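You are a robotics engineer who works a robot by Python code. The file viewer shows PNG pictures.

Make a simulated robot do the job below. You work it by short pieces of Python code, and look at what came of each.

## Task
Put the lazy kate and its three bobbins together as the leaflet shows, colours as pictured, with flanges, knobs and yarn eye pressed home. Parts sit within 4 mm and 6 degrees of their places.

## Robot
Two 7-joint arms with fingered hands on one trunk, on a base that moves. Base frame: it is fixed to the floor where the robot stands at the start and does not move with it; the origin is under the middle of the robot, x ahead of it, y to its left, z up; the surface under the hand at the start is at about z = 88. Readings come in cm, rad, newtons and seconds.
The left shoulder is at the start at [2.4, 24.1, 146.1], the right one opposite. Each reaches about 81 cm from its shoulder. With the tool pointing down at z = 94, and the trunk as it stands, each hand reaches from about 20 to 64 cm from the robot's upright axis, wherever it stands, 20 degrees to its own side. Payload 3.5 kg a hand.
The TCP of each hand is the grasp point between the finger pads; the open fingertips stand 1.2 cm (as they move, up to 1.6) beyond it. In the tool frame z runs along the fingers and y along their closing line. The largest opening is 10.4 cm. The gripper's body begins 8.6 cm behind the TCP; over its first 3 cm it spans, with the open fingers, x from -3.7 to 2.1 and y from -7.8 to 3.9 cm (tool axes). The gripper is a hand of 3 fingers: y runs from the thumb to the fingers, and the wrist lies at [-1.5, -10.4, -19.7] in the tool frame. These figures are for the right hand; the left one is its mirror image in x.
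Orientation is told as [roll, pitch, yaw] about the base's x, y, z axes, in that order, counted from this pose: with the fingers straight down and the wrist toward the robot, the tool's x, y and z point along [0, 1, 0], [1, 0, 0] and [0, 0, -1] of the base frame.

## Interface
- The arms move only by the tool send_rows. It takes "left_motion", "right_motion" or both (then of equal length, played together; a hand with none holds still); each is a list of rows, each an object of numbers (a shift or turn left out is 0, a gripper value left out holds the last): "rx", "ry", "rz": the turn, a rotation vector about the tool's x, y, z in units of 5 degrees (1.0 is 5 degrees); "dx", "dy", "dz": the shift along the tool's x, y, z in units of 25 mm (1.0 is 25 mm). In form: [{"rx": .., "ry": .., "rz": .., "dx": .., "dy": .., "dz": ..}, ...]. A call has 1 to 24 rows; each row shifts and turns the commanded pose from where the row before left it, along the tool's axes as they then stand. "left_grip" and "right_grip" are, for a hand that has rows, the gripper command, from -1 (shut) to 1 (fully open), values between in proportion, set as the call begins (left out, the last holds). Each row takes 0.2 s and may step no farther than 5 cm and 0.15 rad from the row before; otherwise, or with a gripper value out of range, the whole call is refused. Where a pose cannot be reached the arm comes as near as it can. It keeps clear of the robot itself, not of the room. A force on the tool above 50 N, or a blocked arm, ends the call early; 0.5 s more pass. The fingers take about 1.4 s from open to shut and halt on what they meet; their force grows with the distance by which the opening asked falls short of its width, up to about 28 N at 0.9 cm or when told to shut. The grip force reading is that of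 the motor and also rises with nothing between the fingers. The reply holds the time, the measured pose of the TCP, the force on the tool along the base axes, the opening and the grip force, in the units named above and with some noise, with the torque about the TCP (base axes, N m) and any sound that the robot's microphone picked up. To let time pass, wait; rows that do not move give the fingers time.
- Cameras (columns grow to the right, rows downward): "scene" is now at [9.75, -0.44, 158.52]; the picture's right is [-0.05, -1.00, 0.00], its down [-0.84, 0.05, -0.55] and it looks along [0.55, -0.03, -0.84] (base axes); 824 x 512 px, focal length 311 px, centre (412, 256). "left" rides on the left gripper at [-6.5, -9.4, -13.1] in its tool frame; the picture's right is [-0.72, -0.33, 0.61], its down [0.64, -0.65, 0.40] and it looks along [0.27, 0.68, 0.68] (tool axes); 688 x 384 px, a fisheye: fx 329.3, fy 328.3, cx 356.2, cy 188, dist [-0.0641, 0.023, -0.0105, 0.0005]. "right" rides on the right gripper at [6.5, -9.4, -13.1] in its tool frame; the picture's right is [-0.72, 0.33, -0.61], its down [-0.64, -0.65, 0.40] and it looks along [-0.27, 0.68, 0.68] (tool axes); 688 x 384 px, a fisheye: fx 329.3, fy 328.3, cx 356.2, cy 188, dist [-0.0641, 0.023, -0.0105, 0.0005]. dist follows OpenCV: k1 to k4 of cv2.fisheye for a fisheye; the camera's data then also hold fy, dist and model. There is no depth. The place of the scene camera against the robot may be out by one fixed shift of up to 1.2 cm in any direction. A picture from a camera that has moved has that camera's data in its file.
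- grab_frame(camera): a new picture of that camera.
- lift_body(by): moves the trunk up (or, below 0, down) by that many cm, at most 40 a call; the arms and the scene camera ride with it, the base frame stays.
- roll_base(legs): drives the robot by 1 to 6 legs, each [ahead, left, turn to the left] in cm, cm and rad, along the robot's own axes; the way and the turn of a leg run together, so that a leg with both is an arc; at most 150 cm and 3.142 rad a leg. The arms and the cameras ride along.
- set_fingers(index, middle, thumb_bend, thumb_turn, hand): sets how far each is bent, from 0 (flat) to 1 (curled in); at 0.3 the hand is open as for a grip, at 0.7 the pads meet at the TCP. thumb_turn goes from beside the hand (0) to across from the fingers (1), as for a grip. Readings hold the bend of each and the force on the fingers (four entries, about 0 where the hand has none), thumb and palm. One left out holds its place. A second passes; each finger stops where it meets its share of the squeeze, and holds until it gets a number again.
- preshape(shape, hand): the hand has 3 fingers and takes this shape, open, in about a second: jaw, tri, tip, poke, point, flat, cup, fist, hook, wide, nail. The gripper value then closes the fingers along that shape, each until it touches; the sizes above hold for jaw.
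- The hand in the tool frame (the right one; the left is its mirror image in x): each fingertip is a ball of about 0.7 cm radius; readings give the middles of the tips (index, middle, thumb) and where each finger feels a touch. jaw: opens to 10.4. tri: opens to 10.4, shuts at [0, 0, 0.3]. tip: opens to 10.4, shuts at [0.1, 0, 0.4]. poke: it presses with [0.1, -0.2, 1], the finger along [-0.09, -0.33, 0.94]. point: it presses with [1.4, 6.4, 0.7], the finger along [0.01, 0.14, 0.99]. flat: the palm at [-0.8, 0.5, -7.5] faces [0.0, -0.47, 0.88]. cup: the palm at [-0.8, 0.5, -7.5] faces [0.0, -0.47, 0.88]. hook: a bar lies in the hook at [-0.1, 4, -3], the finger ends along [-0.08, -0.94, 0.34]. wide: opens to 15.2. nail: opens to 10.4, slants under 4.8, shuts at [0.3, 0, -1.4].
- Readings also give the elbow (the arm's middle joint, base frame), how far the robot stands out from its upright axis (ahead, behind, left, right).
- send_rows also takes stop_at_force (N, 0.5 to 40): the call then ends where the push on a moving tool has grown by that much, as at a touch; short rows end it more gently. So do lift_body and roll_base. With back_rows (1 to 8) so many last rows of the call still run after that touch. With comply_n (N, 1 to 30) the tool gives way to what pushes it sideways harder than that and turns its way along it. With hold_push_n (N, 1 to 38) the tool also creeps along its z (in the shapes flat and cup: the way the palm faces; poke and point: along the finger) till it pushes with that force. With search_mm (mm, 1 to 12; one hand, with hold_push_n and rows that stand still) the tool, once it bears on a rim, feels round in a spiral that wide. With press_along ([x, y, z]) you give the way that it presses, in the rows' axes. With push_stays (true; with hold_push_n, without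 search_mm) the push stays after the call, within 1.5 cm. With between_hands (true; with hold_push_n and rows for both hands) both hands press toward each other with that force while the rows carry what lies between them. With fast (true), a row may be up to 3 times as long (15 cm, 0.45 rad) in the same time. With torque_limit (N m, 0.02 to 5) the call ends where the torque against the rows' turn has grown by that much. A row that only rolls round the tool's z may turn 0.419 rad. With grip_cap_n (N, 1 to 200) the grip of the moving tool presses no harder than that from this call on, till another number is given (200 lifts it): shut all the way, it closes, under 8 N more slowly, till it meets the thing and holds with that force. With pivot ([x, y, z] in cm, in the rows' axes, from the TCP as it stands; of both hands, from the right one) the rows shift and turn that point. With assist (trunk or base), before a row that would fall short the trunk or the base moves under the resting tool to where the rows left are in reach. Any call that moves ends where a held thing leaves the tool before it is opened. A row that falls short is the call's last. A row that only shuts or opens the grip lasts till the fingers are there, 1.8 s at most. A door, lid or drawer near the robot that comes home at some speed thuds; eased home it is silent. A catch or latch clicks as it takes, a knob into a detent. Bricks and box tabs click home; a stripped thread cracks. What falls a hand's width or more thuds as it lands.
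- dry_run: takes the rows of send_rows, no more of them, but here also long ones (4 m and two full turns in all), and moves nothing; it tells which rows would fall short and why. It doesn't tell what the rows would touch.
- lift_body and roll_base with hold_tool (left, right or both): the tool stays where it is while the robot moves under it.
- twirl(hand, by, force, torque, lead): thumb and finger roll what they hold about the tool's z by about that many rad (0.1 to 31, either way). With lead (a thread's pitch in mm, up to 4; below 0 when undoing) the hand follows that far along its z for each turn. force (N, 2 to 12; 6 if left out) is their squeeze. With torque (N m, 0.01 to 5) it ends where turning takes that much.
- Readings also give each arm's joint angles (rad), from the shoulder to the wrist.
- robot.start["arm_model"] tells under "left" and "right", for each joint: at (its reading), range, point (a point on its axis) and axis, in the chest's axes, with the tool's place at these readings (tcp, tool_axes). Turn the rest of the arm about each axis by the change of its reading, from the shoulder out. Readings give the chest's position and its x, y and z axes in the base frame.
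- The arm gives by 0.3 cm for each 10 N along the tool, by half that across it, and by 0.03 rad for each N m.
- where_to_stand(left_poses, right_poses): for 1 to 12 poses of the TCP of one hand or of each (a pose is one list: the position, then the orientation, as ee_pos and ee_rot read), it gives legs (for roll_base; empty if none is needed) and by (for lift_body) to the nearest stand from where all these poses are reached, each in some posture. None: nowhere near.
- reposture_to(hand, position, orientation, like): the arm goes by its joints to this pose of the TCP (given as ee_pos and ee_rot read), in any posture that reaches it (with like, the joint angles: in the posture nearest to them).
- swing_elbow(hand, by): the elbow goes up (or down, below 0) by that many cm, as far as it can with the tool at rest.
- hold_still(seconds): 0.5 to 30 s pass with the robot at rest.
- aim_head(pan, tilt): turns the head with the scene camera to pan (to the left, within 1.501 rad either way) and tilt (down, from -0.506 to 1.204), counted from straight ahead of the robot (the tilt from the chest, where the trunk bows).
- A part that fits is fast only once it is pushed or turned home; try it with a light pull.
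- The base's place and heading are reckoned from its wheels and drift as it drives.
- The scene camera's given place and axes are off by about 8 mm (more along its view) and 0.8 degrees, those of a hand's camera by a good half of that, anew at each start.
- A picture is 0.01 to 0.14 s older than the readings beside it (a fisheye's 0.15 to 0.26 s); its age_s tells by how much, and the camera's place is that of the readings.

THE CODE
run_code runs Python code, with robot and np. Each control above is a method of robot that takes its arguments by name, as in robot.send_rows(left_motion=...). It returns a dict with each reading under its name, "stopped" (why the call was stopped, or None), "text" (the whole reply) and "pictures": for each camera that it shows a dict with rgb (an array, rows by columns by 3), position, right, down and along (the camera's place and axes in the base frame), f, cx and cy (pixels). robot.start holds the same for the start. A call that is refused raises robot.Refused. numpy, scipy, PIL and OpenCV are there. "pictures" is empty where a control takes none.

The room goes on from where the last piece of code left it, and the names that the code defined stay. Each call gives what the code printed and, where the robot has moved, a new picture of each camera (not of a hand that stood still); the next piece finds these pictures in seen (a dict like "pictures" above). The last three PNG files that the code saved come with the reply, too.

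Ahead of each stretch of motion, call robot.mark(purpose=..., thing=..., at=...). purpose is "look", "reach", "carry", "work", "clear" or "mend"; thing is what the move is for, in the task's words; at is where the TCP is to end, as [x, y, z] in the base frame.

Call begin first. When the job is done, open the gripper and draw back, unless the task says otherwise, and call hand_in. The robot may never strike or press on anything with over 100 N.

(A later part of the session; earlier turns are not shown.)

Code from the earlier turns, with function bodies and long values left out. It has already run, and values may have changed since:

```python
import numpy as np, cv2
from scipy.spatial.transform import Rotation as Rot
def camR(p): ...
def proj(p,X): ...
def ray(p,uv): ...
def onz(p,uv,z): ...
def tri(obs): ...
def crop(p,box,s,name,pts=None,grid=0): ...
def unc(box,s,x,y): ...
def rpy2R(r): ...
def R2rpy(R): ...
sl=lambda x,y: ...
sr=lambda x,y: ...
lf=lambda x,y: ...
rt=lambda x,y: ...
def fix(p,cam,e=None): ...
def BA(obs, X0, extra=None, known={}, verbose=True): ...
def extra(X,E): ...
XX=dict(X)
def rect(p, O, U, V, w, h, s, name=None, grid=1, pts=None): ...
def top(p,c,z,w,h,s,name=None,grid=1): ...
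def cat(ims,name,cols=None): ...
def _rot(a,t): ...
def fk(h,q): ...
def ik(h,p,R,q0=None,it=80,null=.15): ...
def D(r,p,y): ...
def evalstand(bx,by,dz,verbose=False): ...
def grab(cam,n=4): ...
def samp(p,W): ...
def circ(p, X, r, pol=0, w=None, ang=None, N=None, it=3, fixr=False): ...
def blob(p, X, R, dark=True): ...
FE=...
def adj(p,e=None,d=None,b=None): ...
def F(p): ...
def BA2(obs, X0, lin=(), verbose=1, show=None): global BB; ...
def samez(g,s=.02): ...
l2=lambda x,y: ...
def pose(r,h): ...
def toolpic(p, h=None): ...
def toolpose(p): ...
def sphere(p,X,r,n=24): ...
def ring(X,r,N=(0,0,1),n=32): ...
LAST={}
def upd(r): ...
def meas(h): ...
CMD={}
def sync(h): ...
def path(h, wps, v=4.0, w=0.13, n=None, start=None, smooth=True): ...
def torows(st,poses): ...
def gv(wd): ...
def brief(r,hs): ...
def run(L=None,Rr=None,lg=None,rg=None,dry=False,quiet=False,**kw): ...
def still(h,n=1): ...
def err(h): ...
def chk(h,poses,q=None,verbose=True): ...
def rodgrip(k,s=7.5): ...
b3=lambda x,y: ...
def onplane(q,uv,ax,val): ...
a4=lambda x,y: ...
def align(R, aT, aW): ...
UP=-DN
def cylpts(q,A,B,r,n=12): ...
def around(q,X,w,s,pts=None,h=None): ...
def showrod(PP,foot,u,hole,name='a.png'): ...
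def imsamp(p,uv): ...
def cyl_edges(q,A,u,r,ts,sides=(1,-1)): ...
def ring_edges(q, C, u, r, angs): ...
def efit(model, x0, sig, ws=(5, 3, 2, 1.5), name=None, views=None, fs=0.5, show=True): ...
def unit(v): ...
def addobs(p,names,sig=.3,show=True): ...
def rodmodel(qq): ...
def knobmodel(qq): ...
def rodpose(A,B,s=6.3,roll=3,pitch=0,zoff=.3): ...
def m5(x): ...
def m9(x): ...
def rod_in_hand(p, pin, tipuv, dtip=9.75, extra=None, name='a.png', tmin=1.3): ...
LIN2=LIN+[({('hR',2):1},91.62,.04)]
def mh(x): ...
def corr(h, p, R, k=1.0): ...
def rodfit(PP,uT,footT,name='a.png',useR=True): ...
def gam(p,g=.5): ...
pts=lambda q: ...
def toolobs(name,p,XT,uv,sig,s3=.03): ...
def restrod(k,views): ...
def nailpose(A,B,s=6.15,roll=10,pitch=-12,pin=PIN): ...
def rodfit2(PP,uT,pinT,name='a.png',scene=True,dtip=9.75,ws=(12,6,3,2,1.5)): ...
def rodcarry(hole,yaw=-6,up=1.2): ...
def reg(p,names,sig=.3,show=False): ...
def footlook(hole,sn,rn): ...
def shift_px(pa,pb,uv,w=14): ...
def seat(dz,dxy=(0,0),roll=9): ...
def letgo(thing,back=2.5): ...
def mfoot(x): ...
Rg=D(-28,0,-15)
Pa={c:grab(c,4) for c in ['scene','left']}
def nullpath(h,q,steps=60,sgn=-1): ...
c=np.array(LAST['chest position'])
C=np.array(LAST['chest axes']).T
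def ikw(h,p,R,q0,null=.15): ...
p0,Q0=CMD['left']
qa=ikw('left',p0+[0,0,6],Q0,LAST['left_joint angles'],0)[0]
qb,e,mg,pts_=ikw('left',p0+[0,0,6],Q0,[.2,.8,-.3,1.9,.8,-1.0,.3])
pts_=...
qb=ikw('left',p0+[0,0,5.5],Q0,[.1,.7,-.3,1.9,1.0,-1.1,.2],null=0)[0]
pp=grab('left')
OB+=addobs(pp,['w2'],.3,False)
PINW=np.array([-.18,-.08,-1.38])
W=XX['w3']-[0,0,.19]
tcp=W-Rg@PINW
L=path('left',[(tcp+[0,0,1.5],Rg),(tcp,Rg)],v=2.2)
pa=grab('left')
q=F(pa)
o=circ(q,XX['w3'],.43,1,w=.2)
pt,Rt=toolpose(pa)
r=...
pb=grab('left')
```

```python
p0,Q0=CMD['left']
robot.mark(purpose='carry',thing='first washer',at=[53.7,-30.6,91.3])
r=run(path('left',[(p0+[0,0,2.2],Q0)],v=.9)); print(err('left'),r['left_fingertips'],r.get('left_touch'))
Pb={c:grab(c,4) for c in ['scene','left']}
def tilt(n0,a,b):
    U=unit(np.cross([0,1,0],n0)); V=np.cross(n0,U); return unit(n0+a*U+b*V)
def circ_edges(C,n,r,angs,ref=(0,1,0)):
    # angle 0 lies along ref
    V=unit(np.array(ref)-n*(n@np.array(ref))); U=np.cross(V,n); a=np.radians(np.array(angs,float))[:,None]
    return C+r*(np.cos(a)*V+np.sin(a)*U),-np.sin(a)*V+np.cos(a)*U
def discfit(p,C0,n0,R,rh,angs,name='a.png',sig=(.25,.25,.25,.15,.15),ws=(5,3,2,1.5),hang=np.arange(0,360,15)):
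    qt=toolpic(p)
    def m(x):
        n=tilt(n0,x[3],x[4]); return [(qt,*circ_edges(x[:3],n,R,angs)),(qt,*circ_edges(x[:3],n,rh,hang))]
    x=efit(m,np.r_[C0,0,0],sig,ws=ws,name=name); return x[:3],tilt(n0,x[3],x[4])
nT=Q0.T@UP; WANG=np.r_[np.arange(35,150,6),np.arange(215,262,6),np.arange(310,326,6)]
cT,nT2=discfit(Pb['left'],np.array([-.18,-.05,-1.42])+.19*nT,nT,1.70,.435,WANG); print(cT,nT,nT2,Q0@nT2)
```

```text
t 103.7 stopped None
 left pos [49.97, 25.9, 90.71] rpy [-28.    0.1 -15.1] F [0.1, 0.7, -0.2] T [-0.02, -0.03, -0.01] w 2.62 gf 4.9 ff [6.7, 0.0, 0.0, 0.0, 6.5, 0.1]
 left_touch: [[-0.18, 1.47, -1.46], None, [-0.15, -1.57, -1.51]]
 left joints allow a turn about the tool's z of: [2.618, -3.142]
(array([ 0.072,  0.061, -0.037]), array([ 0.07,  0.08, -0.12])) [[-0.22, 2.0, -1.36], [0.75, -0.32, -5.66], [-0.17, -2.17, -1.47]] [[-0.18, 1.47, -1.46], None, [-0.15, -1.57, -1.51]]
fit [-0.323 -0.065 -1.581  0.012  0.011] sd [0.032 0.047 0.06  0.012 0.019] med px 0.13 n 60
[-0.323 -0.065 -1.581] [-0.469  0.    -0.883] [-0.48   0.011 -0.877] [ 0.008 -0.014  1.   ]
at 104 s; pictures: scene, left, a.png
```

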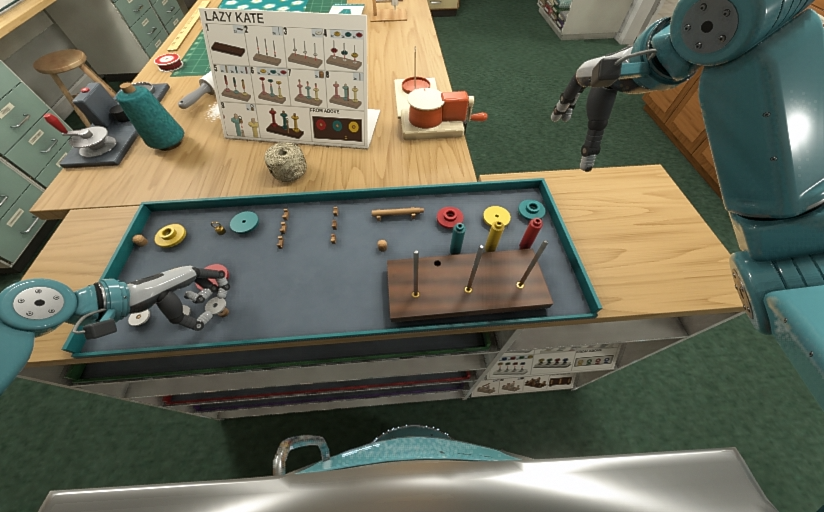

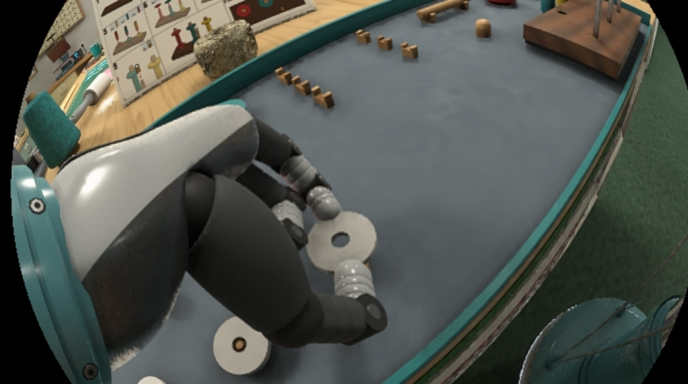

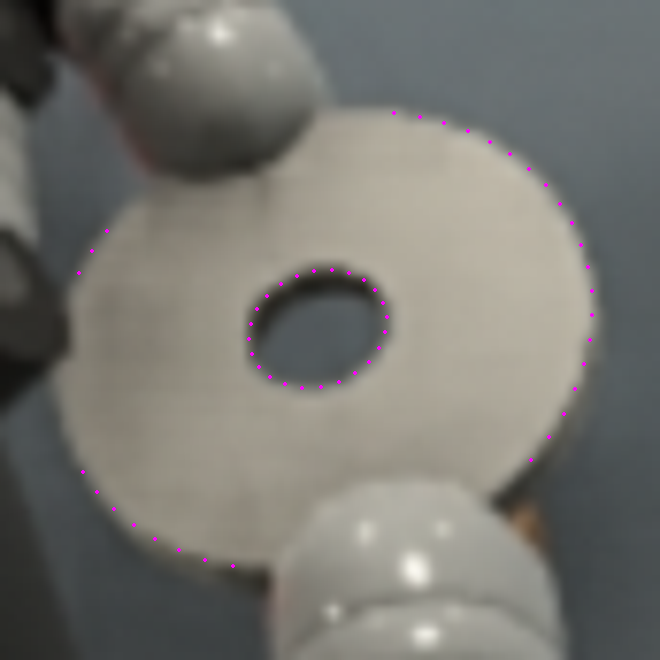

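```python
nT=nT2; TOP={n:XX[n]+[0,0,13.85] for n in ['hL','hM','hR']}
def overpose(n,yaw,dz,off=(0,0),roll=-28):
    Rp=align(D(roll,0,yaw),nT,UP); return TOP[n]+[off[0],off[1],dz]-Rp@cT,Rp
T,Rp=overpose('hR',3,1.6,(0,3.0))
p0,Q0=CMD['left']
L=path('left',[(p0+[0,-2,6],Q0),([51,6,108],D(-28,0,-5)),([52.5,-18,108.3],Rp),(T,Rp)],v=4.4); L+=[L[-1]]*2
d=run(L,dry=True)
if 'every row' in d['text']:
    r=run(L); print(err('left'),r.get('left_touch'),r['left_joint angles'])
    Pc={c:grab(c,8) for c in ['scene','left','right']}
    ims=[]
    for c,w in (('scene',16),('left',60),('right',30)):
        q=F(Pc[c]); ims.append(around(q,TOP['hR'],w,240/w,cylpts(q,XX['hR'],TOP['hR'],.35,30)))
    cat(ims,'a.png')
```

```text
dry 17 every row is in reach
left fingertips at the last pose, as now bent (base frame): [[55.7, -26.9, 106.9], [53.2, -24.1, 110.1], [51.5, -27.1, 106.9]]
t 107.3 stopped None
 left pos [53.82, -27.56, 105.44] rpy [-28.3  -0.9   2.9] F [-0.6, 0.1, -0.3] T [-0.03, 0.01, -0.02] w 2.62 gf 4.7 ff [6.2, 0.0, 0.1, 0.0, 6.2, 0.0]
 left_mean force: [0.09, -0.23, -0.08]
 left_touch: [[-0.21, 1.53, -1.47], None, [-0.22, -1.57, -1.45]]
 right_mean force: [0.01, -0.12, -0.03]
 left joints allow a turn about the tool's z of: [2.618, -1.047]
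(array([ 0.102, -0.044, -0.107]), array([ 0.33, -0.15, -0.2 ])) [[-0.21, 1.53, -1.47], None, [-0.22, -1.57, -1.45]] [1.037, -0.126, -1.312, 1.735, 0.284, -1.534, 1.716]
at 107 s; pictures: scene, left, a.png
```

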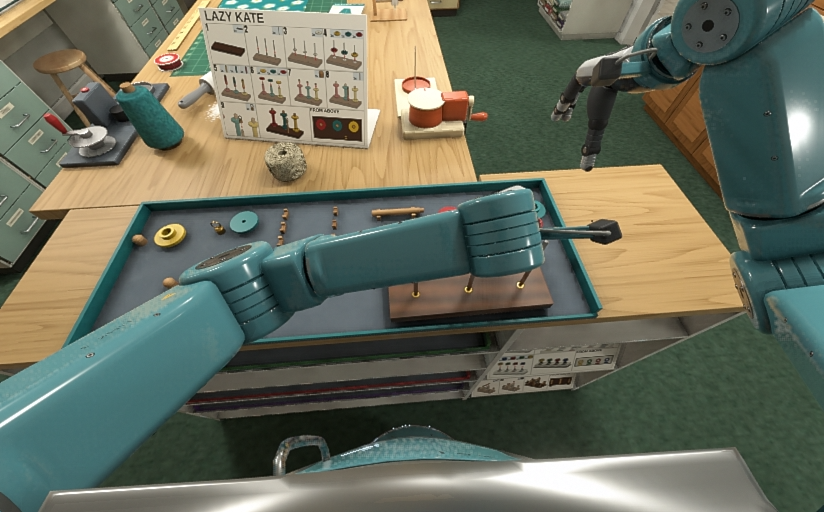

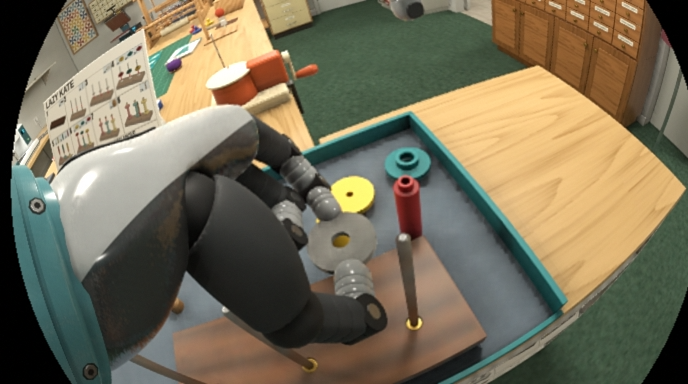

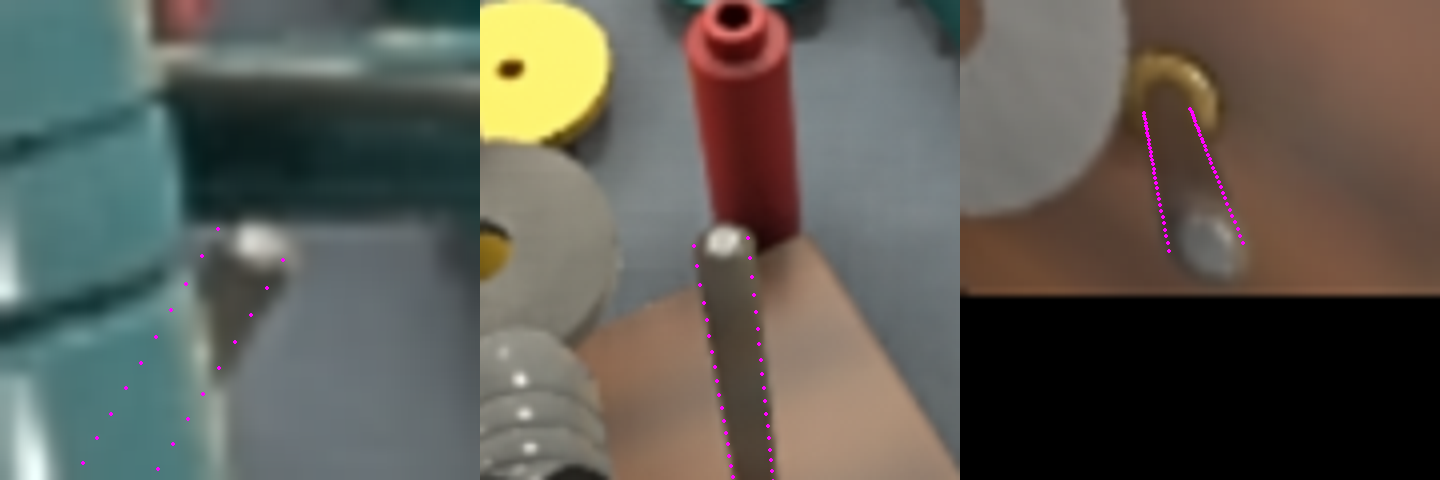

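```python
def rodtop(p,n,t0=.6,t1=6,name=None):
    q=F(p); b=XX[n]
    def m(x):
        T=x[:3]; u=unit(b-T); return [(q,*cyl_edges(q,T,u,.35,np.linspace(t0,t1,14))),(q,*ring_edges(q,T+.08*u,u,.3,np.linspace(120,240,9)))]
    x=efit(m,TOP[n],[.3,.3,.01],ws=(4,2,1.5),name=name,show=False); return x
tl=rodtop(Pc['left'],'hR',name='b.png'); print(tl-TOP['hR'])
pt,Rt=toolpose(Pc['left']); cT,nT=discfit(Pc['left'],cT,nT,1.70,.435,WANG,name=None,sig=(.05,.05,.05,.05,.05)); print(cT,Rt@nT)
Rn=align(Rt,nT,UP); pn=tl+[0,0,.7]-Rn@cT
pc,Rc=corr('left',pn,Rn,.6)
L=path('left',[(pc+[0,.8,.35],Rc),(pc,Rc)],v=1.2); r=run(L+[L[-1]]*2); pt,Rt=meas('left'); print(pt+Rt@cT-tl,err('left'))
def thrulook(n,h='left',rh=.435,R=1.7,name='a.png',cams=('scene','left','right'),ws={'scene':16,'left':45,'right':30}):
    P={c:grab(c,8) for c in cams}; pt,Rt=toolpose(P[h]); C=pt+Rt@cT; N=Rt@nT; ims=[]
    for c in cams:
        q=F(P[c]); w=ws[c]; ims.append(around(gam(q,.7),C,w,240/w,np.vstack([proj(q,ring(C,rh,N,12)),proj(q,ring(C,R,N,24)),proj(q,ring(TOP[n],.3,n=24))])))
    cat(ims,name); return P
Pd=thrulook('hR')
```

```text
[-0.057 -0.089  0.   ]
fit [-0.318 -0.056 -1.568  0.004  0.018] sd [0.019 0.027 0.034 0.013 0.016] med px 0.24 n 60
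[-0.318 -0.056 -1.568] [ 0.015 -0.009  1.   ]
t 108.6 stopped None
 left pos [53.7, -30.61, 104.63] rpy [-29.   -1.7   3. ] F [-0.1, 0.1, -0.2] T [0.0, 0.0, 0.03] w 2.62 gf 5.1 ff [6.2, 0.0, 0.1, 0.0, 6.3, 0.0]
 left_mean force: [0.64, 0.12, -0.07]
 left_touch: [[-0.16, 1.56, -1.46], None, [-0.24, -1.66, -1.49]]
 right_mean force: [0.07, 0.13, 0.15]
 left joints allow a turn about the tool's z of: [2.618, -0.698]
[0.128 0.023 0.717] (array([ 0.191, -0.005, -0.047]), array([ 0.13, -0.15, -0.15]))
at 109 s; pictures: scene, left, b.png, a.png
```

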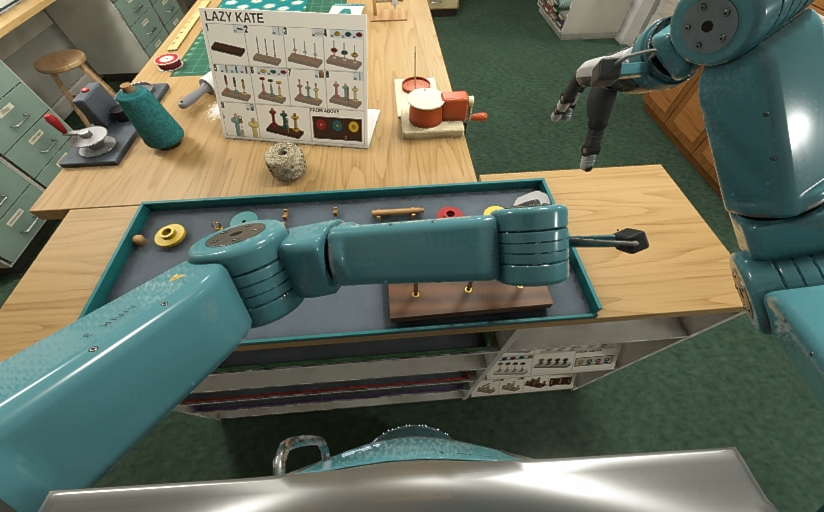

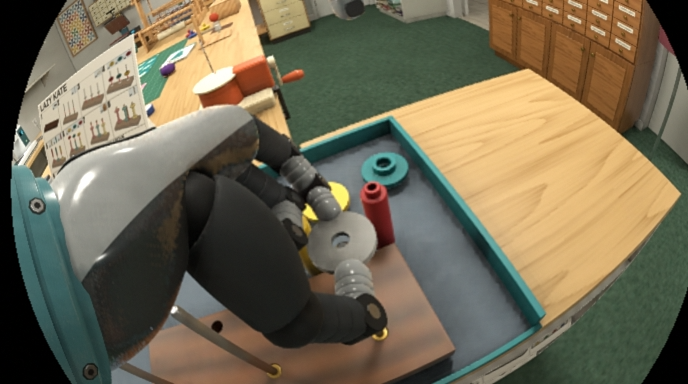

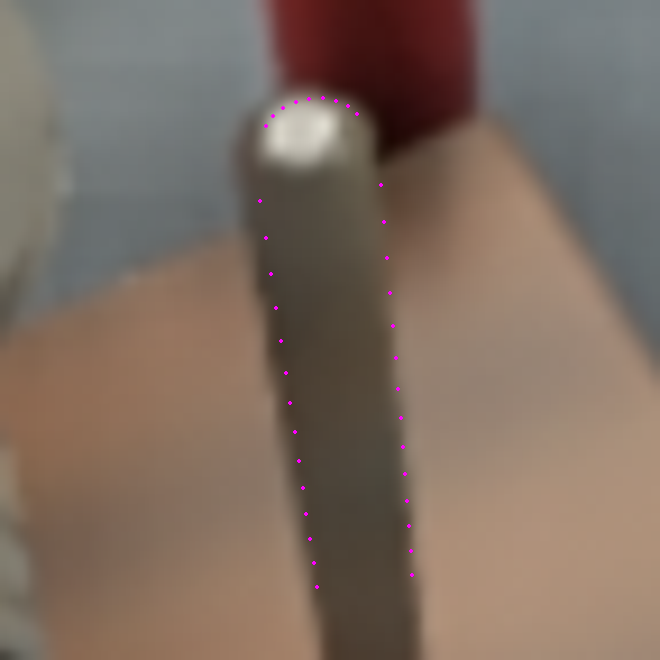

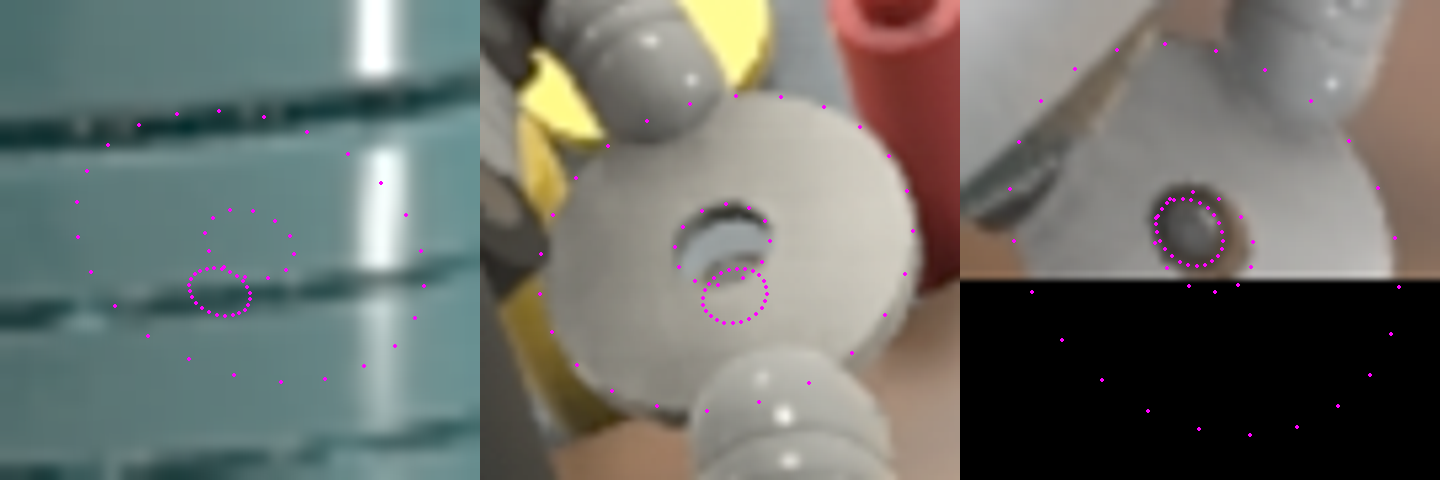

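```python
pc,Rc=CMD['left']; p1=pc+[-.11,.02,-.1]; p2=p1+[0,0,-1.4]
r=run([(p1,Rc)]*2+path('left',[(p2,Rc)],v=.4,start=(p1,Rc))+[(p2,Rc)],stop_at_force=2.5); pt,Rt=meas('left'); print(pt+Rt@cT-TOP['hR'],r.get('left_touch'))
Pe=thrulook('hR',cams=('left','right'))
```

```text
t 110.4 stopped None
 left pos [53.65, -30.39, 103.16] rpy [-29.   -1.7   3. ] F [-0.8, 0.5, -0.1] T [-0.02, -0.01, 0.03] w 2.62 gf 5.3 ff [6.2, 0.0, 0.1, 0.0, 6.2, 0.0]
 left_touch: [[-0.15, 1.45, -1.43], None, [-0.14, -1.53, -1.55]]
 left joints allow a turn about the tool's z of: [2.618, -0.698]
[-0.214  0.136 -0.695] [[-0.15, 1.45, -1.43], None, [-0.14, -1.53, -1.55]]
at 110 s; pictures: scene, left, a.png
```

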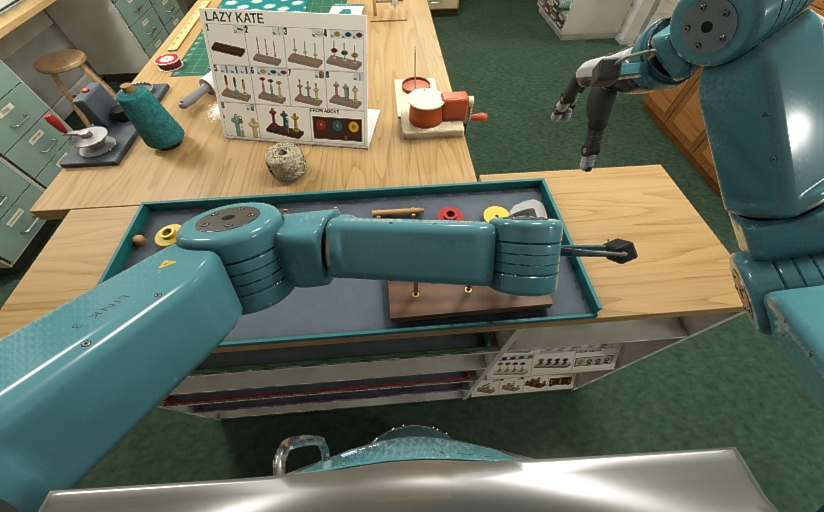

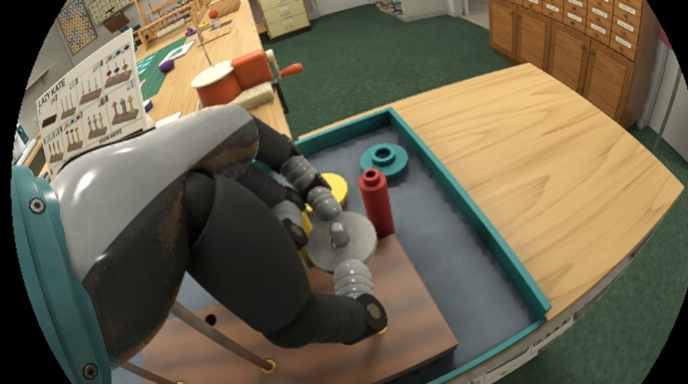

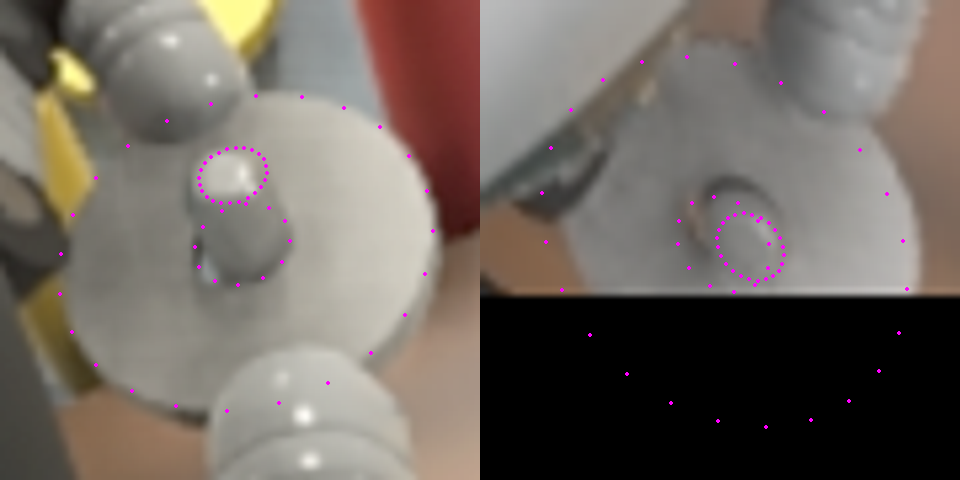

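```python
pc,Rc=CMD['left']; p2=pc+[.05,-.03,-7.5]
r=run(path('left',[(p2,Rc)],v=1.0),stop_at_force=4); pt,Rt=meas('left'); print(pt+Rt@cT-XX['hR'],r.get('left_touch'))
Pe={c:grab(c,4) for c in ['scene','left','right']}
crop(Pe['right'],(0,200,260,384),5,'a.png',np.vstack([cylpts(F(Pe['right']),XX[n],TOP[n],.35,15) for n in ['hM','hR']]))
crop(Pe['scene'],(380,190,600,330),6,'b.png',np.vstack([cylpts(F(Pe['scene']),XX[n],TOP[n],.35,15) for n in ['hL','hM','hR']]))
```

```text
t 113.8 stopped None
 left pos [53.67, -30.73, 95.54] rpy [-29.   -1.7   2.9] F [0.0, 1.1, 0.0] T [-0.02, 0.02, -0.01] w 2.64 gf 5.0 ff [5.6, 0.0, 0.0, 0.0, 5.6, 0.1]
 left_touch: [[-0.16, 1.56, -1.36], None, [-0.22, -1.63, -1.5]]
 left joints allow a turn about the tool's z of: [2.443, -0.524]
[-0.141 -0.088  5.705] [[-0.16, 1.56, -1.36], None, [-0.22, -1.63, -1.5]]
at 114 s; pictures: scene, left, a.png, b.png
```

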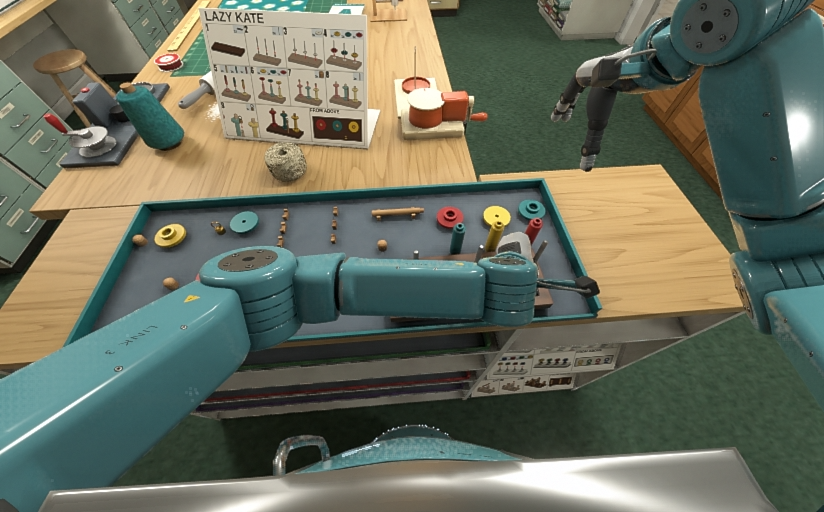

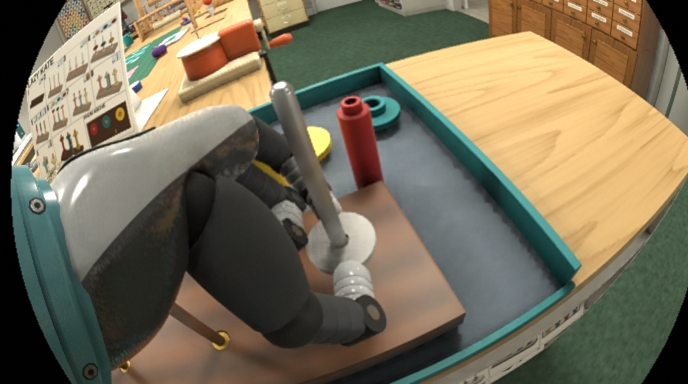

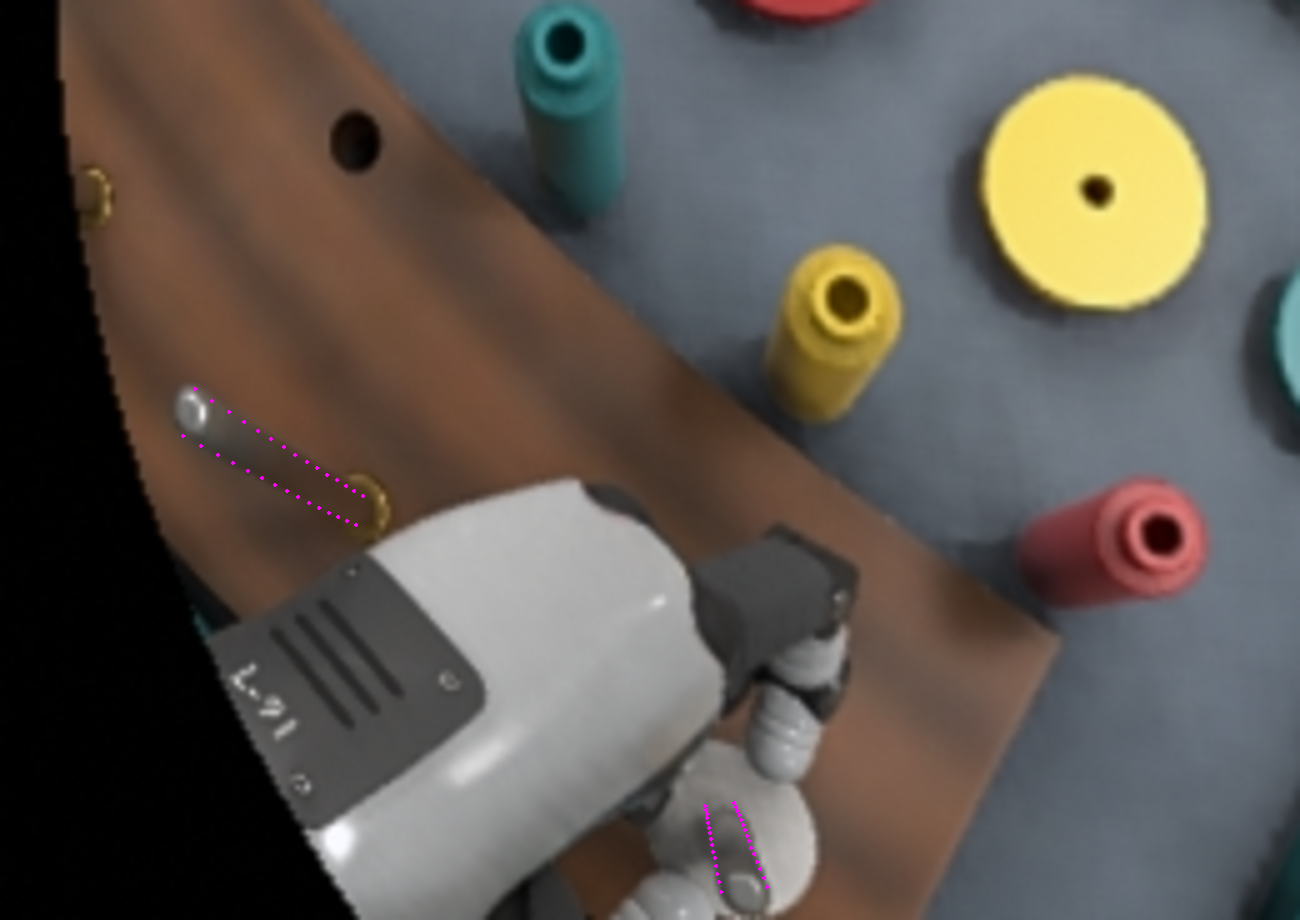

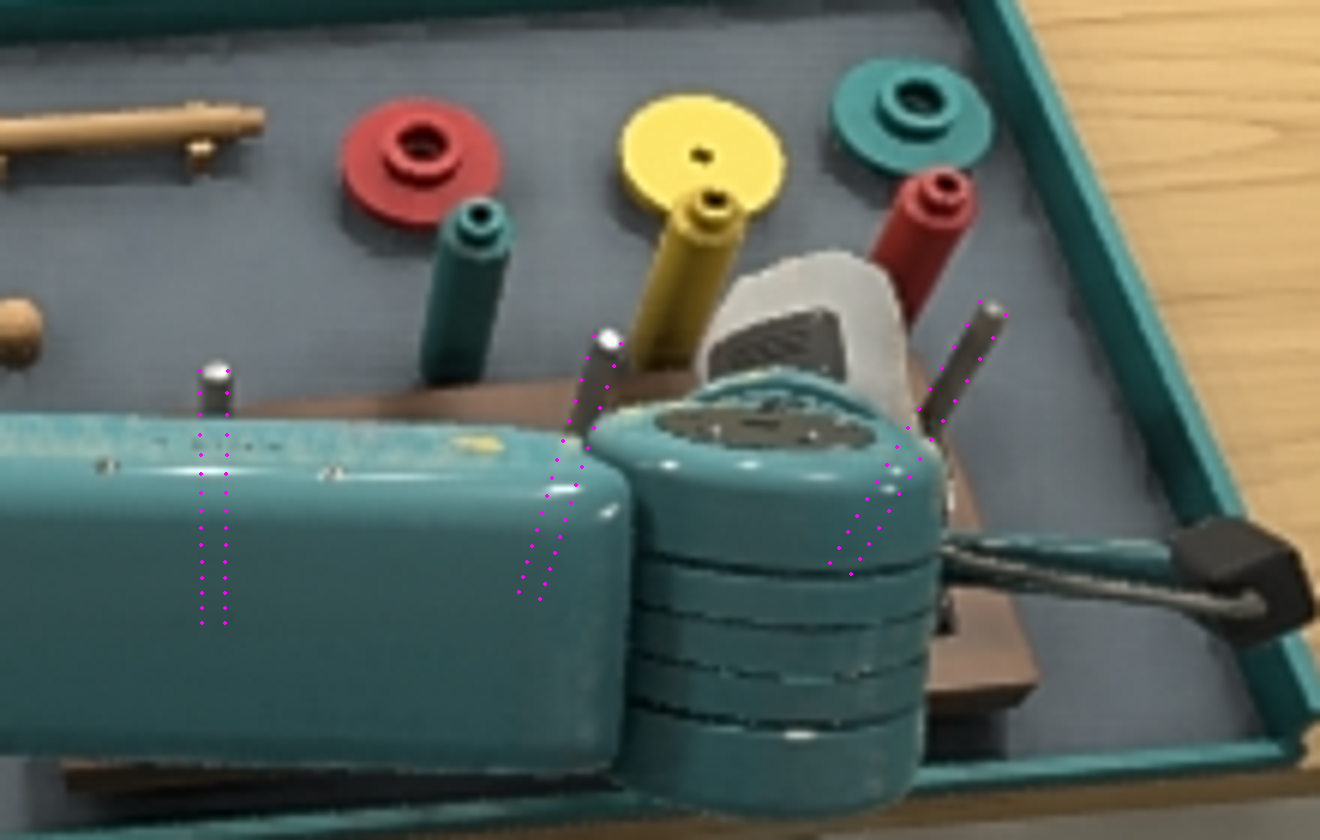

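```python
pc,Rc=CMD['left']; p2=pc+[.05,.03,-4.55]
r=run(path('left',[(p2,Rc)],v=1.0),stop_at_force=4); pt,Rt=meas('left'); print(pt+Rt@cT-XX['hR'],r.get('left_touch'))
robot.mark(purpose='clear',thing='first washer',at=list(pt+[0,1,16]))
r=run(still('left',1),lg=gv(4.6)); print(r.get('left_touch'))
pa=grab('left'); crop(pa,(230,120,470,330),5,'a.png')
```

```text
t 116.0 stopped None
 left pos [53.64, -30.62, 91.23] rpy [-29.   -1.8   2.8] F [0.2, 0.1, -0.5] T [0.0, 0.01, 0.02] w 2.64 gf 4.6 ff [5.6, 0.1, 0.1, 0.0, 5.6, 0.0]
 left_touch: [[-0.14, 1.52, -1.37], None, [-0.21, -1.68, -1.46]]
 left joints allow a turn about the tool's z of: [2.269, -0.349]
[-0.155 -0.06   1.057] [[-0.14, 1.52, -1.37], None, [-0.21, -1.68, -1.46]]
t 117.6 stopped None
 left pos [53.61, -30.55, 91.33] rpy [-29.2  -1.6   2.9] F [1.2, 0.4, 2.2] T [-0.01, 0.08, -0.01] w 4.83 gf 0.1 ff [0.0, 0.0, 0.0, 0.0, 3.1, 0.1]
 left_mean force: [0.43, 0.03, 1.32]
 left_touch: [None, None, [0.3, -2.77, -0.52]]
 right_mean force: [-0.29, -0.07, 0.26]
 left joints allow a turn about the tool's z of: [2.269, -0.349]
[None, None, [0.3, -2.77, -0.52]]
at 118 s; pictures: scene, left, a.png
```

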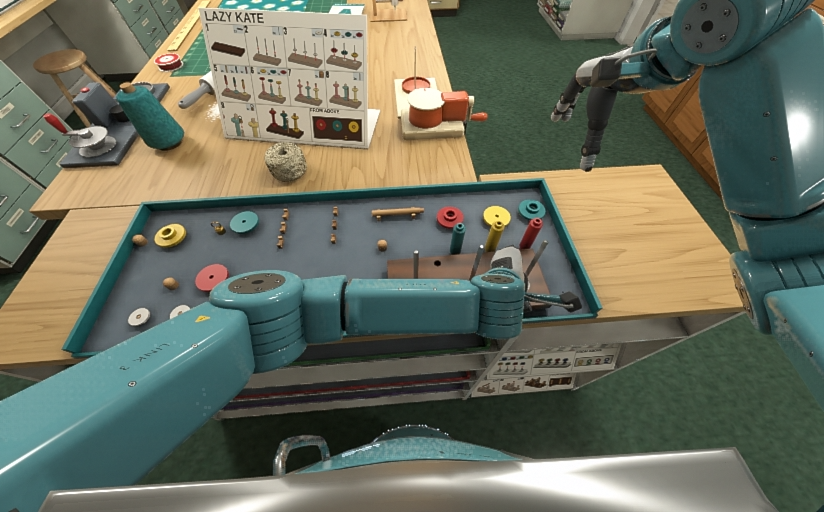

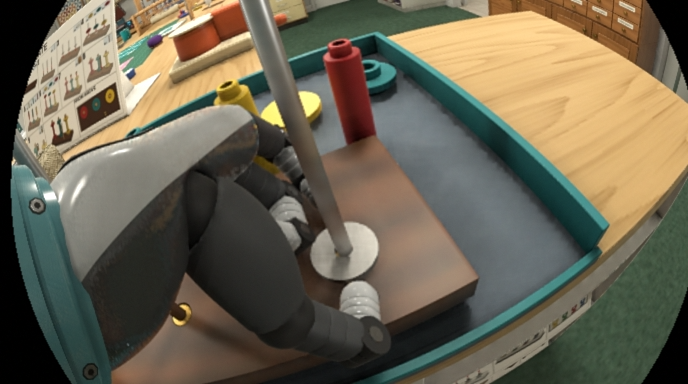

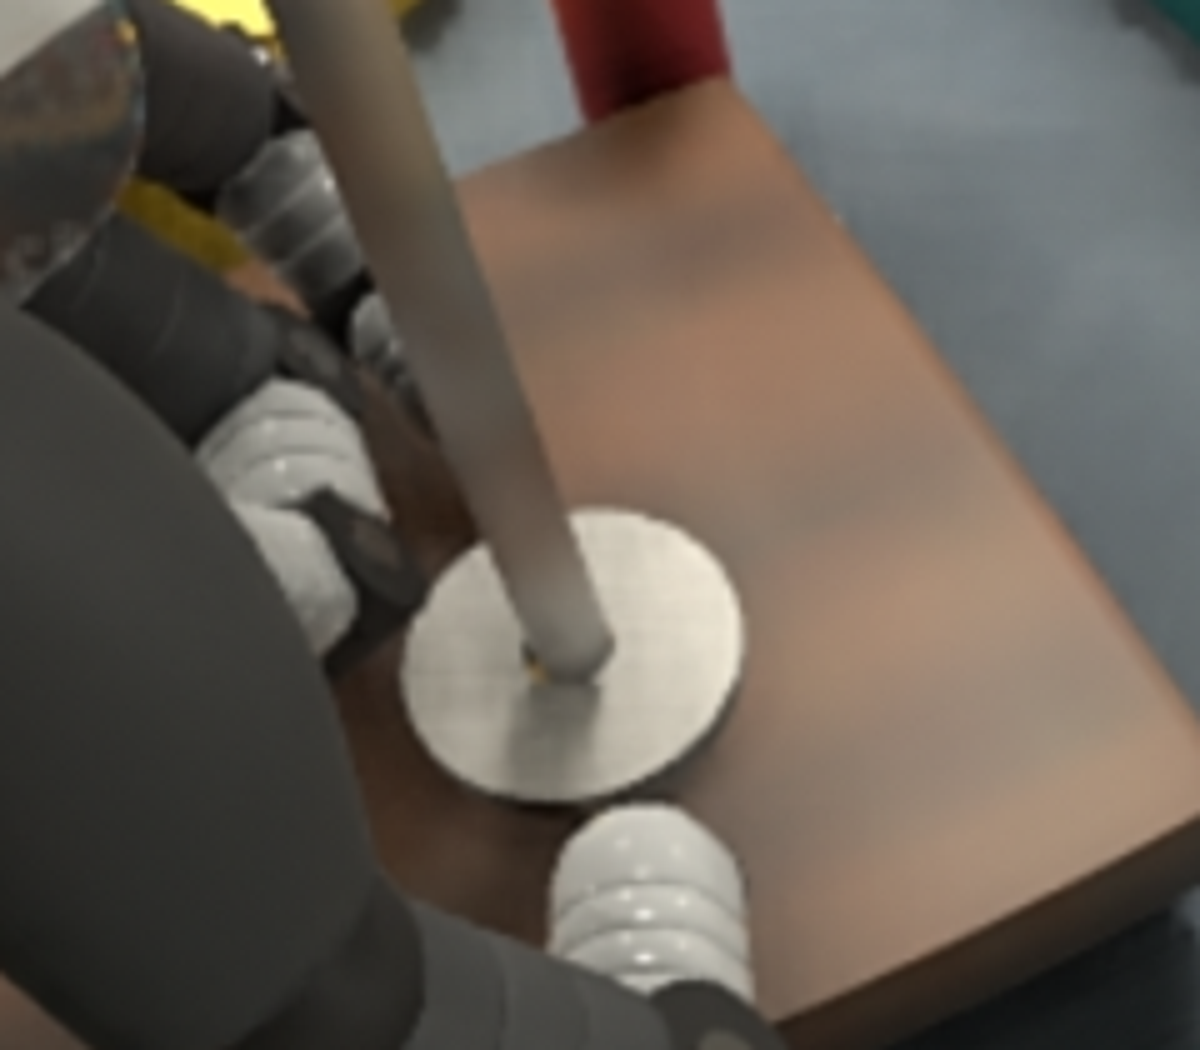

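```python
def to_washer(n,thing,yaw=-15):
    global Rg,tcp
    Rg=D(-28,0,yaw); tcp=XX[n]-[0,0,.19]-Rg@PINW; p0,Q0=CMD['left']
    L=path('left',[(p0+[0,.1,6],Q0),(np.r_[p0[0],p0[1]+.8,104.5],Q0),(np.r_[p0[0]-.4,p0[1]+5,107],Q0),([51.5,-6,107],D(-28,0,-3)),([50,tcp[1]-9,98],Rg),(tcp+[0,0,2.0],Rg)] if p0[1]<-15 else [(p0+[0,.1,6],Q0),(np.r_[p0[0],p0[1]+3,99],Q0),([50,tcp[1]-9,97],Rg),(tcp+[0,0,2.0],Rg)],v=4.6); L+=[L[-1]]
    d=run(L,dry=True)
    if 'every row' not in d['text']: return
    robot.mark(purpose='reach',thing=thing,at=list(tcp))
    r=run(L); print(err('left'),r['left_joint angles'],r['left_fingertips'])
    pa=grab('left'); q=F(pa); o=circ(q,XX[n],1.71,-1,w=.4); print(o[0]-XX[n],o[1:])
    crop(pa,(260,130,520,384),3,'a.png',proj(q,ring(XX[n],1.71)))
    return r
r=to_washer('w2','second washer')
```

```text
dry 20 every row is in reach
left fingertips at the last pose, as now bent (base frame): [[52.6, 33.2, 91.7], [49.9, 36.5, 94.3], [46.6, 34.9, 91.7]]
t 121.9 stopped None
 left pos [49.46, 33.38, 90.65] rpy [-28.   -0.1 -14.8] F [0.9, -0.6, 0.9] T [-0.03, -0.02, 0.01] w 4.54 gf 0.2 ff [0.1, 0.0, 0.1, 0.0, 0.0, 0.0]
 left joints allow a turn about the tool's z of: [1.222, -0.175]
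(array([ 0.237, -0.009,  0.067]), array([-0.01, -0.14,  0.15])) [0.728, 1.438, -1.321, 1.506, 2.601, -0.586, -0.915] [[-0.12, 3.01, -1.28], [0.9, -0.36, -4.69], [-0.11, -3.08, -1.48]]
[-0.011  0.112  0.   ] (np.float64(1.6986173076383477), 0.007646077645610649, 48)
at 122 s; pictures: scene, left, a.png
```

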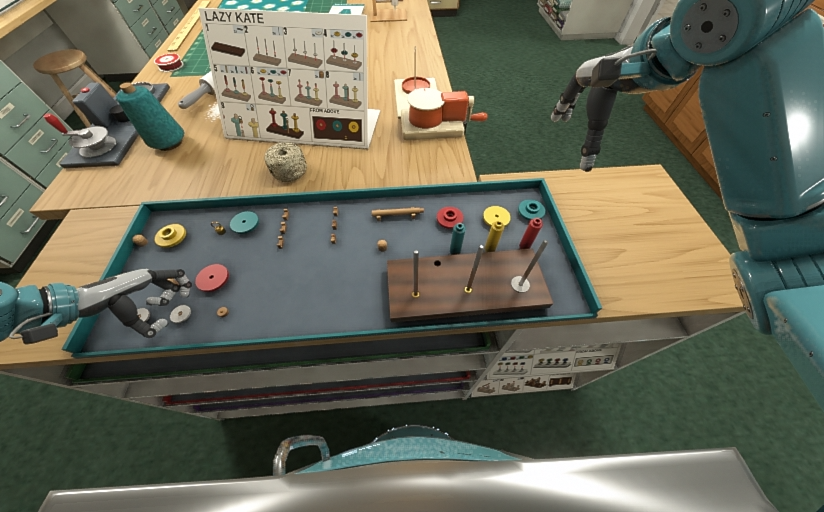

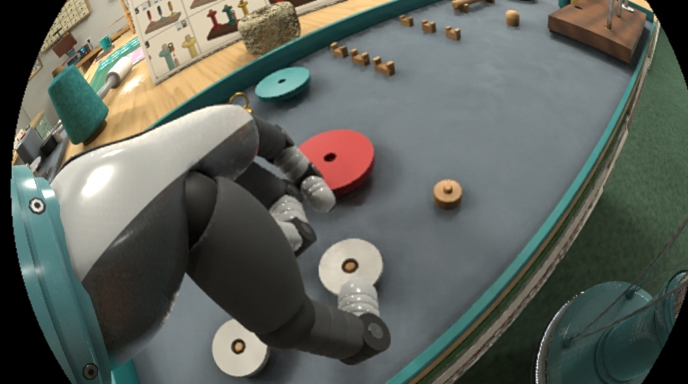

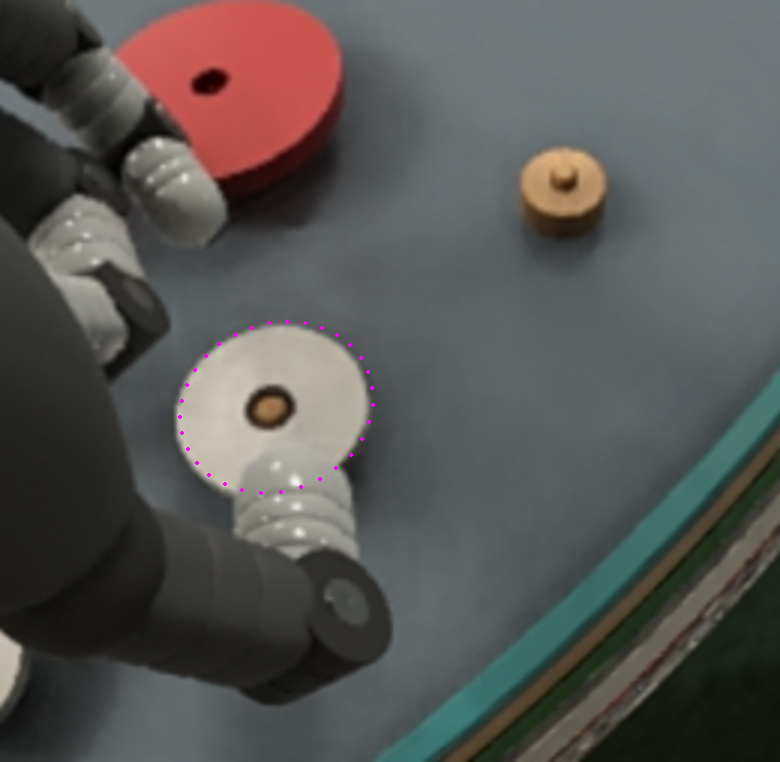

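```python
def grip_washer(n,thing,dest,off=(0,0,0)):
    global Rg,tcp,cT,nT
    Rg=D(-28,0,3); tcp=XX[n]-[0,0,.17]-Rg@PINW+off
    L=path('left',[(tcp+[0,0,1.2],Rg),(tcp,Rg)],v=1.2,w=.11); r=run(L+[L[-1]]*2); print(err('left'),r.get('left_touch'))
    pa=grab('left'); q=F(pa); o=circ(q,XX[n],.43,1,w=.25); pt,Rt=toolpose(pa); wt=Rt.T@(o[0]-[0,0,.19]-pt); print('washer in tool',wt,o[1:])
    if r.get('left_touch') or np.linalg.norm((wt-PINW)*[1,.6,1])>.3: return
    r=run(still('left',2),lg=-1,grip_cap_n=5); print(r['left_fingertips'],r.get('left_touch'))
    T=r.get('left_touch')
    if not(T and T[0] and T[2]): return
    p0,Q0=CMD['left']; robot.mark(purpose='carry',thing=thing,at=list(XX[dest]+[0,-.6,0]))
    r=run(path('left',[(p0+[0,0,2.2],Q0)],v=1.0)); print(r.get('left_touch'))
    nT=Q0.T@UP; cT,nT=discfit(grab('left'),np.array([-.32,-.06,-1.57]),nT,1.70,.435,WANG); print(cT,Q0@nT)
    return True
ok=grip_washer('w2','second washer','hM',(-.1,.06,0))
def carry_washer(n):
    T,Rp=overpose(n,3,.72); p0,Q0=CMD['left']; T=T+[-.06,0,0]
    L=path('left',[(p0+[0,-2,5],Q0),([51,4,107.5],D(-28,0,3)),(T+[-.2,3,1.6],Rp),(T,Rp)] if n!='hL' else [(p0+[0,-2,5],Q0),([50.5,8,105.5],D(-28,0,3)),(T+[-.2,3,1.3],Rp),(T,Rp)],v=4.2); L+=[L[-1]]*2
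    return L
if ok: L=carry_washer('hM'); d=run(L+path('left',[(L[-1][0]-[0,0,13.3],L[-1][1])],start=L[-1],v=4.5),dry=True)
```

```text
t 123.4 stopped None
 left pos [49.47, 33.53, 88.58] rpy [-28.    0.1   3.1] F [0.6, -0.5, 0.8] T [-0.03, 0.01, -0.01] w 4.54 gf 0.0 ff [0.1, 0.1, 0.1, 0.0, 0.0, 0.0]
 left_mean force: [0.2, 0.11, 0.19]
 right_mean force: [-0.23, 0.16, 0.18]
 left joints allow a turn about the tool's z of: [0.0, 0.0]
(array([0.039, 0.024, 0.098]), array([0.06, 0.1 , 0.12])) None
washer in tool [-0.222 -0.024 -1.224] (np.float64(0.4417735801825338), 0.0060882488943682644, 48)
t 125.1 stopped None
 left pos [49.46, 33.54, 88.57] rpy [-28.    0.1   3.1] F [0.1, 0.0, -0.4] T [-0.02, 0.0, 0.0] w 2.7 gf 5.6 ff [5.4, 0.1, 0.1, 0.1, 5.8, 0.0]
 left_mean force: [0.31, 0.16, 0.15]
 left_touch: [[-0.42, 1.55, -1.3], None, [-0.27, -1.81, -1.2]]
 right_mean force: [-0.09, -0.21, -0.22]
 left joints allow a turn about the tool's z of: [0.0, 0.0]
[[-0.16, 2.03, -1.4], [0.92, -0.31, -5.35], [-0.2, -2.29, -1.51]] [[-0.42, 1.55, -1.3], None, [-0.27, -1.81, -1.2]]
t 126.4 stopped None
 left pos [49.59, 33.59, 90.88] rpy [-28.    0.1   3.1] F [0.8, -0.2, 0.2] T [0.0, -0.03, 0.0] w 2.69 gf 5.7 ff [5.5, 0.1, 0.1, 0.0, 6.2, 0.1]
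 left_touch: [[-0.39, 1.57, -1.23], None, [-0.28, -1.7, -1.11]]
 left joints allow a turn about the tool's z of: [2.443, 0.0]
[[-0.39, 1.57, -1.23], None, [-0.28, -1.7, -1.11]]
fit [-0.474 -0.122 -1.367  0.024 -0.021] sd [0.032 0.047 0.061 0.013 0.02 ] med px 0.14 n 60
[-0.474 -0.122 -1.367] [-0.019 -0.025  1.   ]
dry 22 every row is in reach
left fingertips at the last pose, as now bent (base frame): [[55.0, -19.7, 92.8], [52.5, -16.8, 95.9], [50.7, -19.9, 92.9]]
at 126 s; pictures: scene, left, a.png
```

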